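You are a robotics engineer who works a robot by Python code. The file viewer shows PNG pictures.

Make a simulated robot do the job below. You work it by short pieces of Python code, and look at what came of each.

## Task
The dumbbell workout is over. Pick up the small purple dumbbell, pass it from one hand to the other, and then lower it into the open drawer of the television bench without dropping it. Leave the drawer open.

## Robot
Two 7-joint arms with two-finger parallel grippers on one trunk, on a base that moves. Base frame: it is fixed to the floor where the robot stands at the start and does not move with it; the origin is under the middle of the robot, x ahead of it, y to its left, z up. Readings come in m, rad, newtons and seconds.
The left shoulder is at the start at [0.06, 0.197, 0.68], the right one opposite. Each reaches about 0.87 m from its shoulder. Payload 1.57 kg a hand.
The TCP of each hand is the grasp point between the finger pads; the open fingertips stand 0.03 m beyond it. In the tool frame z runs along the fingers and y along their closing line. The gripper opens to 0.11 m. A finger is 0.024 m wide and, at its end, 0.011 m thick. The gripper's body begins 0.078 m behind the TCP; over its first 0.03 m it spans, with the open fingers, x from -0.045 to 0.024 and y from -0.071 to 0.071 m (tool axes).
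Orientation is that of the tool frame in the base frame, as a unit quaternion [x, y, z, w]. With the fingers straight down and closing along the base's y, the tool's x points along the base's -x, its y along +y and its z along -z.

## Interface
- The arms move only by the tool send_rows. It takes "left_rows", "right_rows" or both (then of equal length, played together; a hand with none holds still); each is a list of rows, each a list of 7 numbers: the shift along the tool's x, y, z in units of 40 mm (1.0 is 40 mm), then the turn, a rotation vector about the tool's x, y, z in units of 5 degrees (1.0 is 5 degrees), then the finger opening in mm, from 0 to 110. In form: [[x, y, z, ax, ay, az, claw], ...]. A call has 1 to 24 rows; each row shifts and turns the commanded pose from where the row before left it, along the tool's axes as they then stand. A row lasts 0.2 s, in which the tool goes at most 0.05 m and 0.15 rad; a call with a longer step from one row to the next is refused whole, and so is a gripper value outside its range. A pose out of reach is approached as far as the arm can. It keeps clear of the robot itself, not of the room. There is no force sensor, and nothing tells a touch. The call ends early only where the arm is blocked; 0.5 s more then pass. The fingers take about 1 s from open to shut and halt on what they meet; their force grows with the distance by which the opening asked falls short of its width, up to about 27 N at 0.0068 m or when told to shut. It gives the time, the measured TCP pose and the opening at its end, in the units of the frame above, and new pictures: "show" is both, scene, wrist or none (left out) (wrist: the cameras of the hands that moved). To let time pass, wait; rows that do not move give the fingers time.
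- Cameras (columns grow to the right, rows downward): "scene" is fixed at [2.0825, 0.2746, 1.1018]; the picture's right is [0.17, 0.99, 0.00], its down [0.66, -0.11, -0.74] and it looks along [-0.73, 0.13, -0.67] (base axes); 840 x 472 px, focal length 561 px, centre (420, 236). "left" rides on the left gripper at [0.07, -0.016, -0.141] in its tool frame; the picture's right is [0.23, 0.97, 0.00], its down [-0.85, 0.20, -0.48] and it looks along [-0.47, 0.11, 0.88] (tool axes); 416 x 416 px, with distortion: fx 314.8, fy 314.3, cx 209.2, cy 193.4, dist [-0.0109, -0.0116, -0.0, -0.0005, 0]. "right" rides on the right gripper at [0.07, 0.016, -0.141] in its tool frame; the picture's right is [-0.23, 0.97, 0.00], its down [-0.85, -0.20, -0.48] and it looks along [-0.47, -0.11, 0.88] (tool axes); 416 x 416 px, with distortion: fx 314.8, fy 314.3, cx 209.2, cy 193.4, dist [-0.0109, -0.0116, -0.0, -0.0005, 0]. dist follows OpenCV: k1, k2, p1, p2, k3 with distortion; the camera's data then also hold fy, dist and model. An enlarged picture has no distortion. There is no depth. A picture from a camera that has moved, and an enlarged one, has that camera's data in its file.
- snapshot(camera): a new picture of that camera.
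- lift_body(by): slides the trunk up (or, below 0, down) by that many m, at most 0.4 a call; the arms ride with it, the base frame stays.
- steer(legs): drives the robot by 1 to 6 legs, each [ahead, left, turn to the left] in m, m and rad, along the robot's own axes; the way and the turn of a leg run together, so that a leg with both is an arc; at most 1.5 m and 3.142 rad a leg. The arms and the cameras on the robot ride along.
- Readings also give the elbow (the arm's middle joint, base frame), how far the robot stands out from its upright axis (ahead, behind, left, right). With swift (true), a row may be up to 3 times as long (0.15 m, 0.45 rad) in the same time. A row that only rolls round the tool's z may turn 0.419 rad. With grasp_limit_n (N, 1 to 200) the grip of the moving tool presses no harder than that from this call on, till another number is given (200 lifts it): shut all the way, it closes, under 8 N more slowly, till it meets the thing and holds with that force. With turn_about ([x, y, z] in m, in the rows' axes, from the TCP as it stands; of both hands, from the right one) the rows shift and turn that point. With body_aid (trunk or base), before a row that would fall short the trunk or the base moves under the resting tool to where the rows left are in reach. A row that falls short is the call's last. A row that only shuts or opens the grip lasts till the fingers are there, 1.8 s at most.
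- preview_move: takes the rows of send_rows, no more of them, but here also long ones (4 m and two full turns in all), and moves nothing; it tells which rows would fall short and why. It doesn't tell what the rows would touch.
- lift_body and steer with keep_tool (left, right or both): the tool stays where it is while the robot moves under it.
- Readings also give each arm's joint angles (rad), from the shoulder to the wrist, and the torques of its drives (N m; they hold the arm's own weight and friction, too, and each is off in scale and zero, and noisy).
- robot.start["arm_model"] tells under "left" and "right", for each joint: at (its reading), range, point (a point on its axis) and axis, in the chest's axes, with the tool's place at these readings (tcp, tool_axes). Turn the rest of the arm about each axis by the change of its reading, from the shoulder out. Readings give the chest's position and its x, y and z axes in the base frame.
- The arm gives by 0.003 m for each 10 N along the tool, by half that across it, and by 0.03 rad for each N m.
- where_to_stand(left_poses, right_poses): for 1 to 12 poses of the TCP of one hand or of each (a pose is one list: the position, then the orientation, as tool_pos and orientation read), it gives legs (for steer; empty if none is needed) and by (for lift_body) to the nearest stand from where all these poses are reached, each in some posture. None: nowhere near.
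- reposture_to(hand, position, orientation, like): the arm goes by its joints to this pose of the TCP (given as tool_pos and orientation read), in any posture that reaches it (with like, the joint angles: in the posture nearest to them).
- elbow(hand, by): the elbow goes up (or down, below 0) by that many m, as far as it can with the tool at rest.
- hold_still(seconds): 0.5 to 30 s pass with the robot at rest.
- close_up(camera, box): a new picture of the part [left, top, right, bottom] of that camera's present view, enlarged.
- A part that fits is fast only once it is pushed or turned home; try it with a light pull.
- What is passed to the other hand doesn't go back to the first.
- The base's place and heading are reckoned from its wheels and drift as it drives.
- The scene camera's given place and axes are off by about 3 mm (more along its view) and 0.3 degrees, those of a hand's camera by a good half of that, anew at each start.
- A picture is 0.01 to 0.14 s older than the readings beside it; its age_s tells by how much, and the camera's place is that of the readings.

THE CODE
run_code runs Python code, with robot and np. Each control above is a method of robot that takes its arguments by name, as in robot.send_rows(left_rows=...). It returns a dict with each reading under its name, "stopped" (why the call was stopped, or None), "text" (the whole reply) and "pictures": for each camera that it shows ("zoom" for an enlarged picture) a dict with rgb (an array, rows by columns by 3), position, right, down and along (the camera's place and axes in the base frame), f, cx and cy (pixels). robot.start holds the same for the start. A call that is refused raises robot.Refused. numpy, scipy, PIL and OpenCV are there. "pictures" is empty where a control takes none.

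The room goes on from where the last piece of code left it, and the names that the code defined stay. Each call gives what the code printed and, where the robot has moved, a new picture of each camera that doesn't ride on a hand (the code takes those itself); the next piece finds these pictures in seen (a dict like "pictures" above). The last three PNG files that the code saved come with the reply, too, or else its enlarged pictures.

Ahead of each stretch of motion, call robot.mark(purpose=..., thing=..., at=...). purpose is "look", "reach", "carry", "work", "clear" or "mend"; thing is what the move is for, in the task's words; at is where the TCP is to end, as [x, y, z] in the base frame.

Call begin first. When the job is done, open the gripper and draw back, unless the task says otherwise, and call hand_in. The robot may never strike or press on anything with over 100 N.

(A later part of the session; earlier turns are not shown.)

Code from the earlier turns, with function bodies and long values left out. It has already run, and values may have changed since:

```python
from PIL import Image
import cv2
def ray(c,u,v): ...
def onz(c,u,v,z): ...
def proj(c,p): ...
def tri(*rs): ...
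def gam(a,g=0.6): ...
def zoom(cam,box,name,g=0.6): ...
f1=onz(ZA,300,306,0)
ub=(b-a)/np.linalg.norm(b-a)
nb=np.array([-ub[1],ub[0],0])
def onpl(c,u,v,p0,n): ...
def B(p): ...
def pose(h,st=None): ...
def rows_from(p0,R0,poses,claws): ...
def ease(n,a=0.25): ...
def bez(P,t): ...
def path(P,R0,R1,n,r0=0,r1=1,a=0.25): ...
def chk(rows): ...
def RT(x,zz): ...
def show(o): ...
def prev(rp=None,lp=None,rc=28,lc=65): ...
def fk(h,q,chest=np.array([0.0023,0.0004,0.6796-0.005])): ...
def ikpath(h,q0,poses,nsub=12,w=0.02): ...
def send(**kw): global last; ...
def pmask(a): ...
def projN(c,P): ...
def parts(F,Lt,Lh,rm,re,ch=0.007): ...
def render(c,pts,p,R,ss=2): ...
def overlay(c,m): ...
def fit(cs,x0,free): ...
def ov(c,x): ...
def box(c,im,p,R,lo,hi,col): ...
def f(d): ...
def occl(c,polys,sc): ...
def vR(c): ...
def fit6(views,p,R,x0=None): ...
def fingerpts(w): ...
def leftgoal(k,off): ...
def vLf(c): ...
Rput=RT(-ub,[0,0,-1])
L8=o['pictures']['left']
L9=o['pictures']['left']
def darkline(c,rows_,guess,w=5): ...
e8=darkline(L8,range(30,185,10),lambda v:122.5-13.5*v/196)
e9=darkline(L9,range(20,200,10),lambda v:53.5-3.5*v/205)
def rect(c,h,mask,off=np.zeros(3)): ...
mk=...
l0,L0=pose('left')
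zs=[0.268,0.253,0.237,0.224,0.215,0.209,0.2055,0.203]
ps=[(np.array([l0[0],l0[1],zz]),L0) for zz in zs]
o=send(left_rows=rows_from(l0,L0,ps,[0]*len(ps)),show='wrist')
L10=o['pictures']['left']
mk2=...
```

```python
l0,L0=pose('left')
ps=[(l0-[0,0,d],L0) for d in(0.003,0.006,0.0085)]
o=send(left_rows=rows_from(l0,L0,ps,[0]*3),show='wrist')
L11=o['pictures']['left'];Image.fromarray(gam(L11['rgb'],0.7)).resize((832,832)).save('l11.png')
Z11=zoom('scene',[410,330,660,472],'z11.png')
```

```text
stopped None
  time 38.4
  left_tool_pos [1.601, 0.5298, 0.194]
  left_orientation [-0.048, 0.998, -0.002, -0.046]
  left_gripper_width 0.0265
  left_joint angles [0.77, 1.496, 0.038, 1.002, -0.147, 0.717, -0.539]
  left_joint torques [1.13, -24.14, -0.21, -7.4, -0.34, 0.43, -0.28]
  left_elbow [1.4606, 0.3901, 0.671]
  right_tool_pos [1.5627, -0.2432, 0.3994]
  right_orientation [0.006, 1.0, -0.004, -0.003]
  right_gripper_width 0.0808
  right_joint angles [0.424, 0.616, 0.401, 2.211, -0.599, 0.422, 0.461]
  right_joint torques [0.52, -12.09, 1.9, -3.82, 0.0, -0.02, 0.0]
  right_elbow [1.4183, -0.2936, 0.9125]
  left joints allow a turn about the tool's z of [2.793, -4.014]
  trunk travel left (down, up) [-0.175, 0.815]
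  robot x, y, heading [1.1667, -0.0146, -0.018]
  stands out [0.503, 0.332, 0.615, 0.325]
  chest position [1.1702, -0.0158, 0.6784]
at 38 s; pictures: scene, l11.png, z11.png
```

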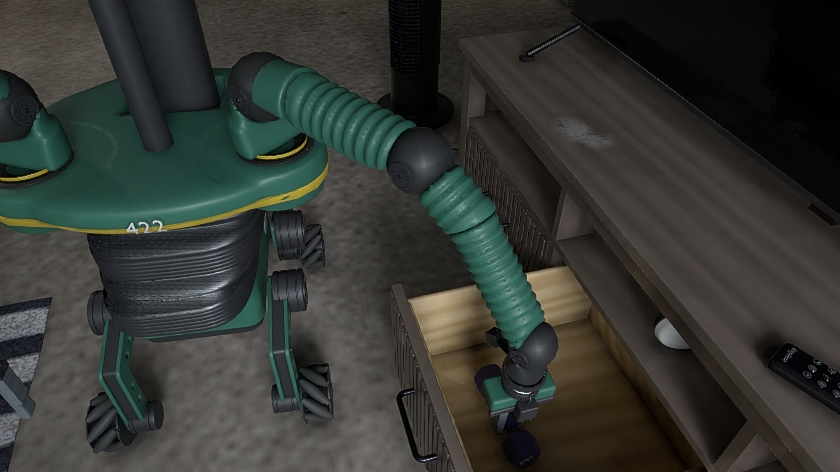

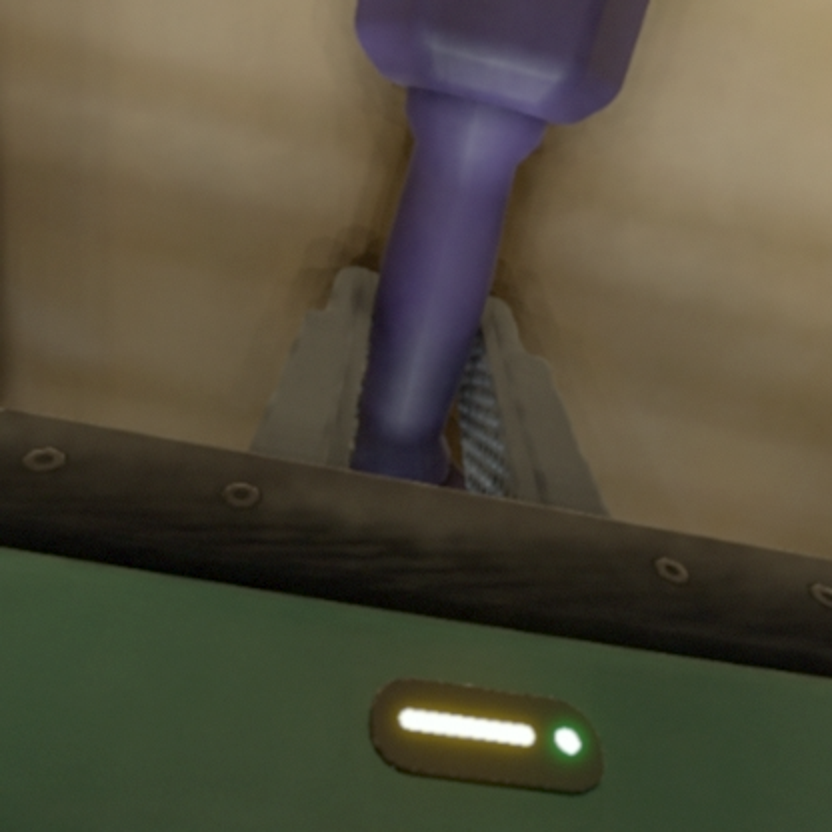

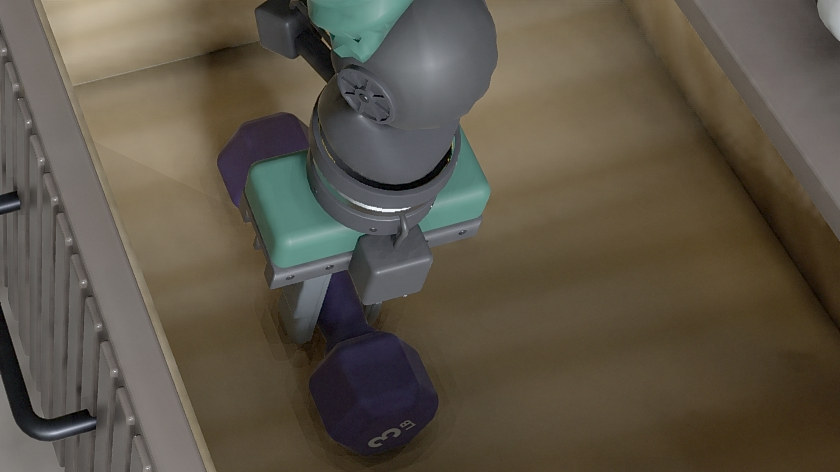

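```python
for i in range(4):
    l0,L0=pose('left')
    o=robot.send_rows(left_rows=rows_from(l0,L0,[(l0-[0,0,d],L0) for d in(0.004,0.008)],[0,0]));last=o
    tq=o['left_joint torques'];print(o['stopped'],o['left_tool_pos'],tq,o['left_gripper_width'])
    if o['stopped'] or tq[3]>-6.3 or tq[1]>-22: break
L12=robot.snapshot(camera='left')['pictures']['left'];Image.fromarray(gam(L12['rgb'],0.7)).resize((832,832)).save('l12.png')
Z12=zoom('scene',[410,330,660,472],'z12.png')
```

```text
None [1.6012, 0.5302, 0.1937] [2.14, -16.71, -0.79, -5.43, -0.48, -0.06, -0.32] 0.0265
at 39 s; pictures: scene, l12.png, z12.png
```

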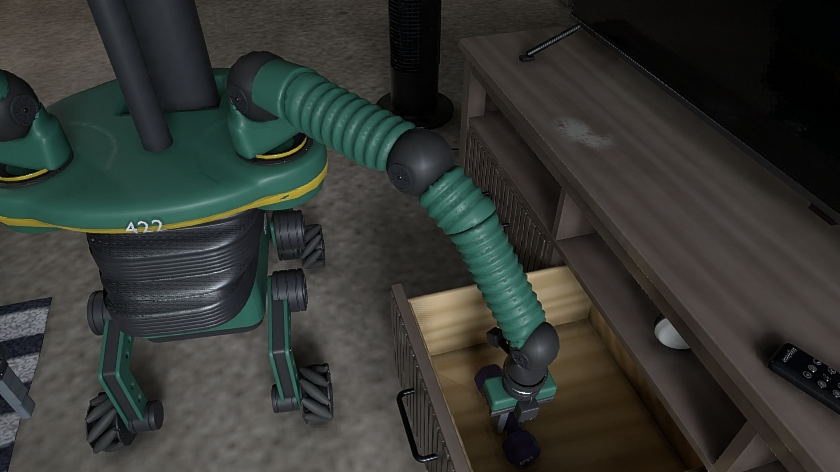

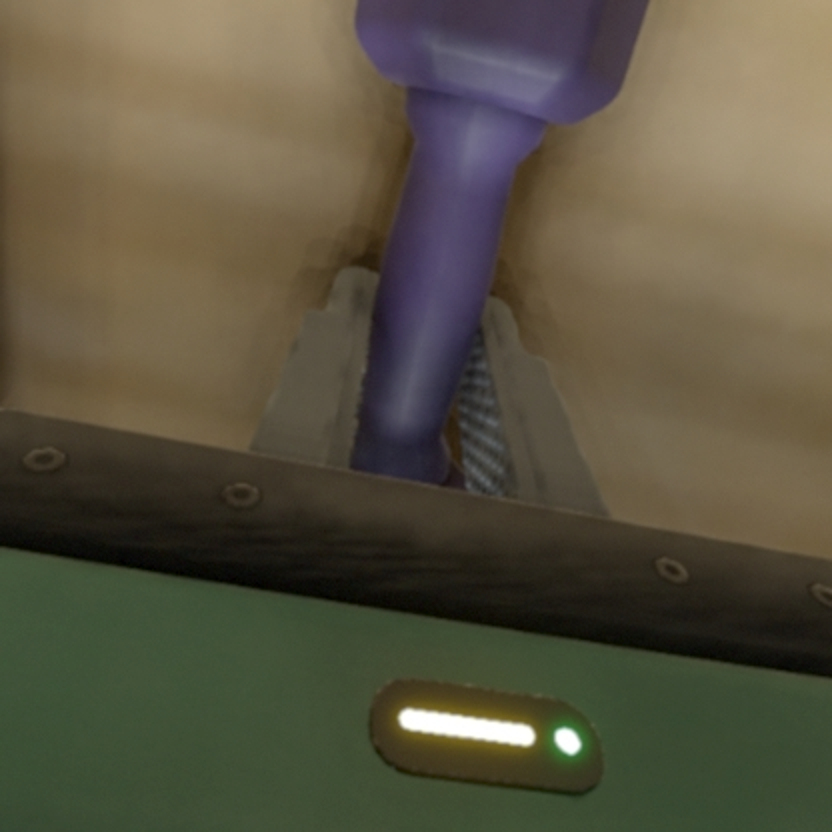

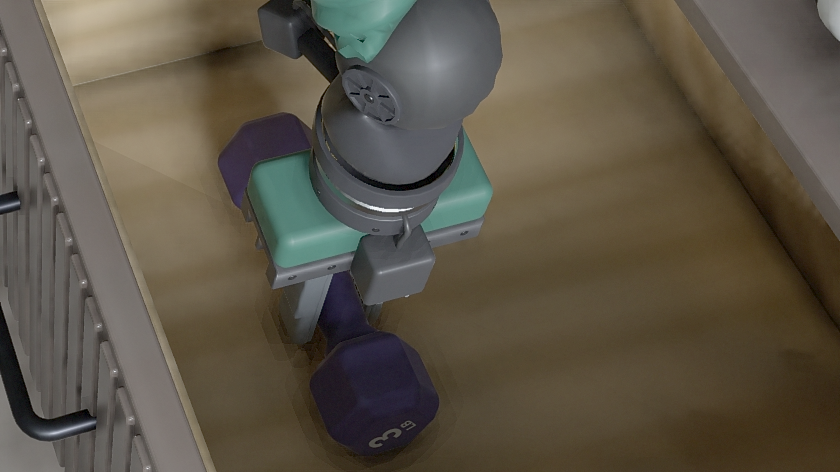

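```python
l0,L0=pose('left')
end=np.array([1.57,0.33,0.52]);n=14
ps=path([l0,l0+[0,0,0.25],l0+[0,0,0.35],end],L0,Rput,n,r0=0.15,r1=0.9,a=0.3)
lr=[[0,0,0,0,0,0,58]]+rows_from(l0,L0,ps,[58]*4+list(np.linspace(58,85,n-4)));print(chk(lr))
print(np.array([B(q) for q,Q in ps]))
t=robot.preview_move(left_rows=lr)['text'];print(t)
assert t.startswith('every row') and all(q[2]>0.45 for q,Q in ps if B(q)[1]<-0.2)
robot.mark(purpose='clear',thing='small purple dumbbell in the drawer',at=list(map(float,end)))
o=send(left_rows=lr,show='wrist')
L13=o['pictures']['left'];Image.fromarray(gam(L13['rgb'],0.7)).resize((832,832)).save('l13.png')
Z13=zoom('scene',[370,230,770,472],'z13.png')
```

```text
(15, np.float64(0.0451), np.float64(0.0118))
[[ 0.7008 -0.1354  0.205 ]
 [ 0.7008 -0.1355  0.2255]
 [ 0.7008 -0.1356  0.2551]
 [ 0.7007 -0.1361  0.2937]
 [ 0.7003 -0.1376  0.3388]
 [ 0.6993 -0.1413  0.3837]
 [ 0.6973 -0.1491  0.428 ]
 [ 0.6932 -0.1653  0.4698]
 [ 0.6857 -0.1949  0.5024]
 [ 0.6754 -0.2353  0.519 ]
 [ 0.6659 -0.2725  0.5233]
 [ 0.6587 -0.3011  0.5228]
 [ 0.6536 -0.3209  0.5212]
 [ 0.6508 -0.3318  0.52  ]]
every row is in reach
stopped None
  time 43.7
  left_tool_pos [1.57, 0.3262, 0.5106]
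  left_orientation [-0.045, 0.999, 0.007, 0.003]
  left_gripper_width 0.0853
  left_joint angles [0.578, 0.332, 0.176, 2.086, -0.101, 0.721, -0.229]
  left_joint torques [1.39, -9.44, 0.03, -5.74, -0.12, -0.1, -0.28]
  left_elbow [1.3488, 0.2463, 0.9633]
  right_tool_pos [1.5625, -0.2452, 0.3985]
  right_orientation [0.006, 1.0, -0.004, -0.002]
  right_gripper_width 0.0808
  right_joint angles [0.421, 0.616, 0.401, 2.21, -0.597, 0.424, 0.461]
  right_joint torques [0.47, -11.99, 1.95, -3.82, -0.03, -0.07, -0.01]
  right_elbow [1.4173, -0.291, 0.9165]
  left joints allow a turn about the tool's z of [3.665, -4.014]
  trunk travel left (down, up) [-0.175, 0.815]
  robot x, y, heading [1.1667, -0.0146, -0.018]
  stands out [0.455, 0.331, 0.41, 0.328]
  chest position [1.1686, -0.0186, 0.6786]
at 44 s; pictures: scene, l13.png, z13.png
```

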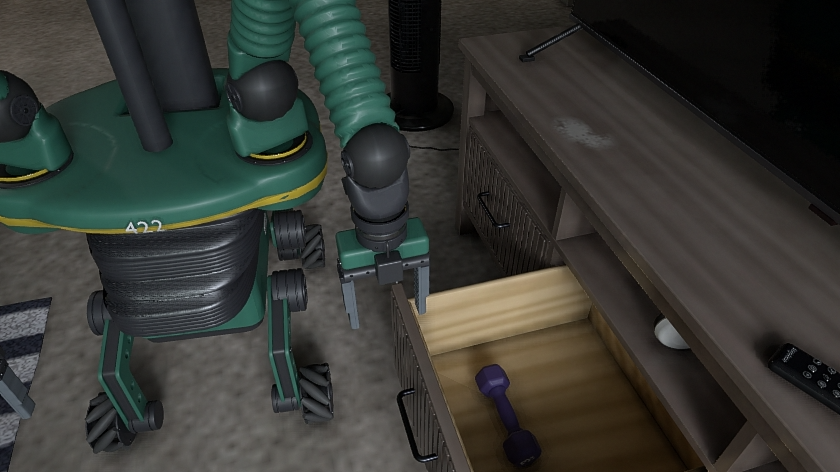

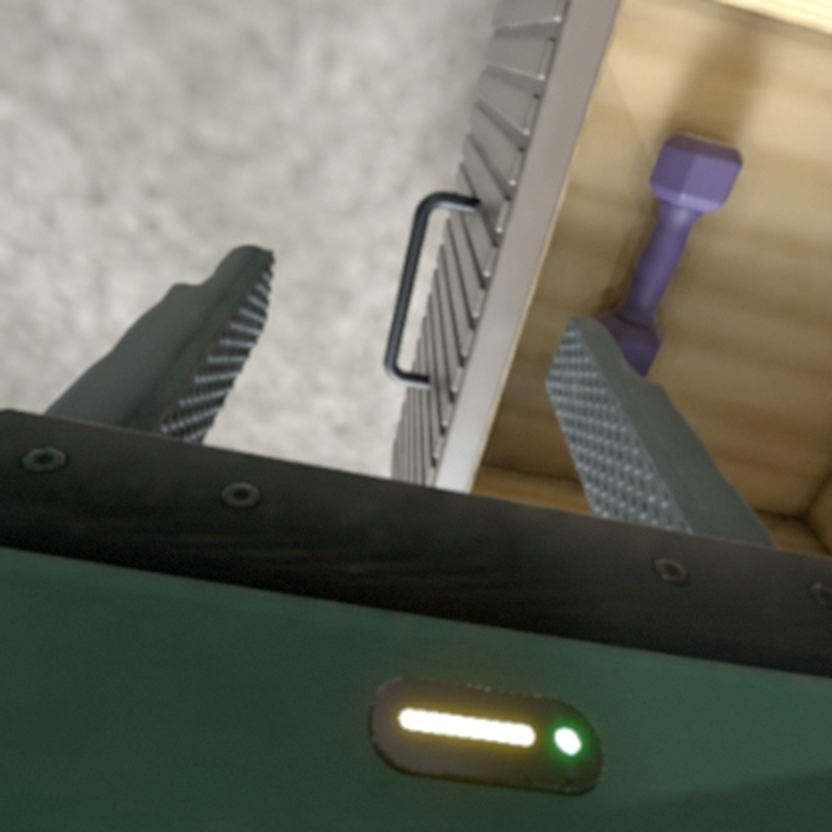

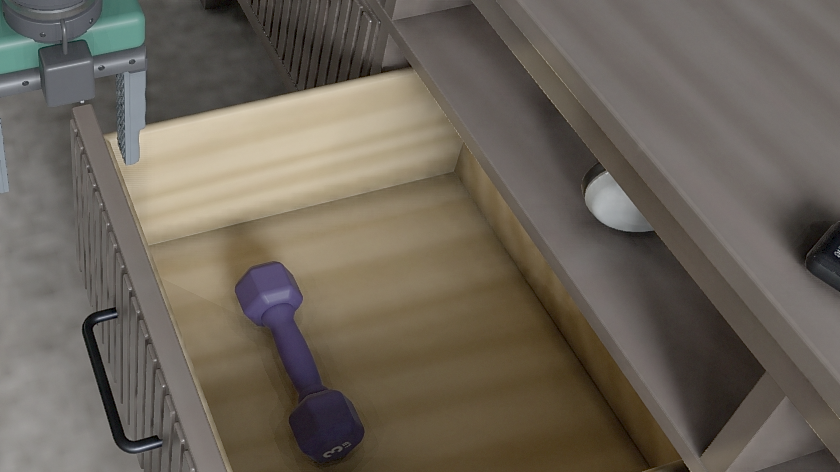

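Request:
hand_in()

```text
Handed in.
```

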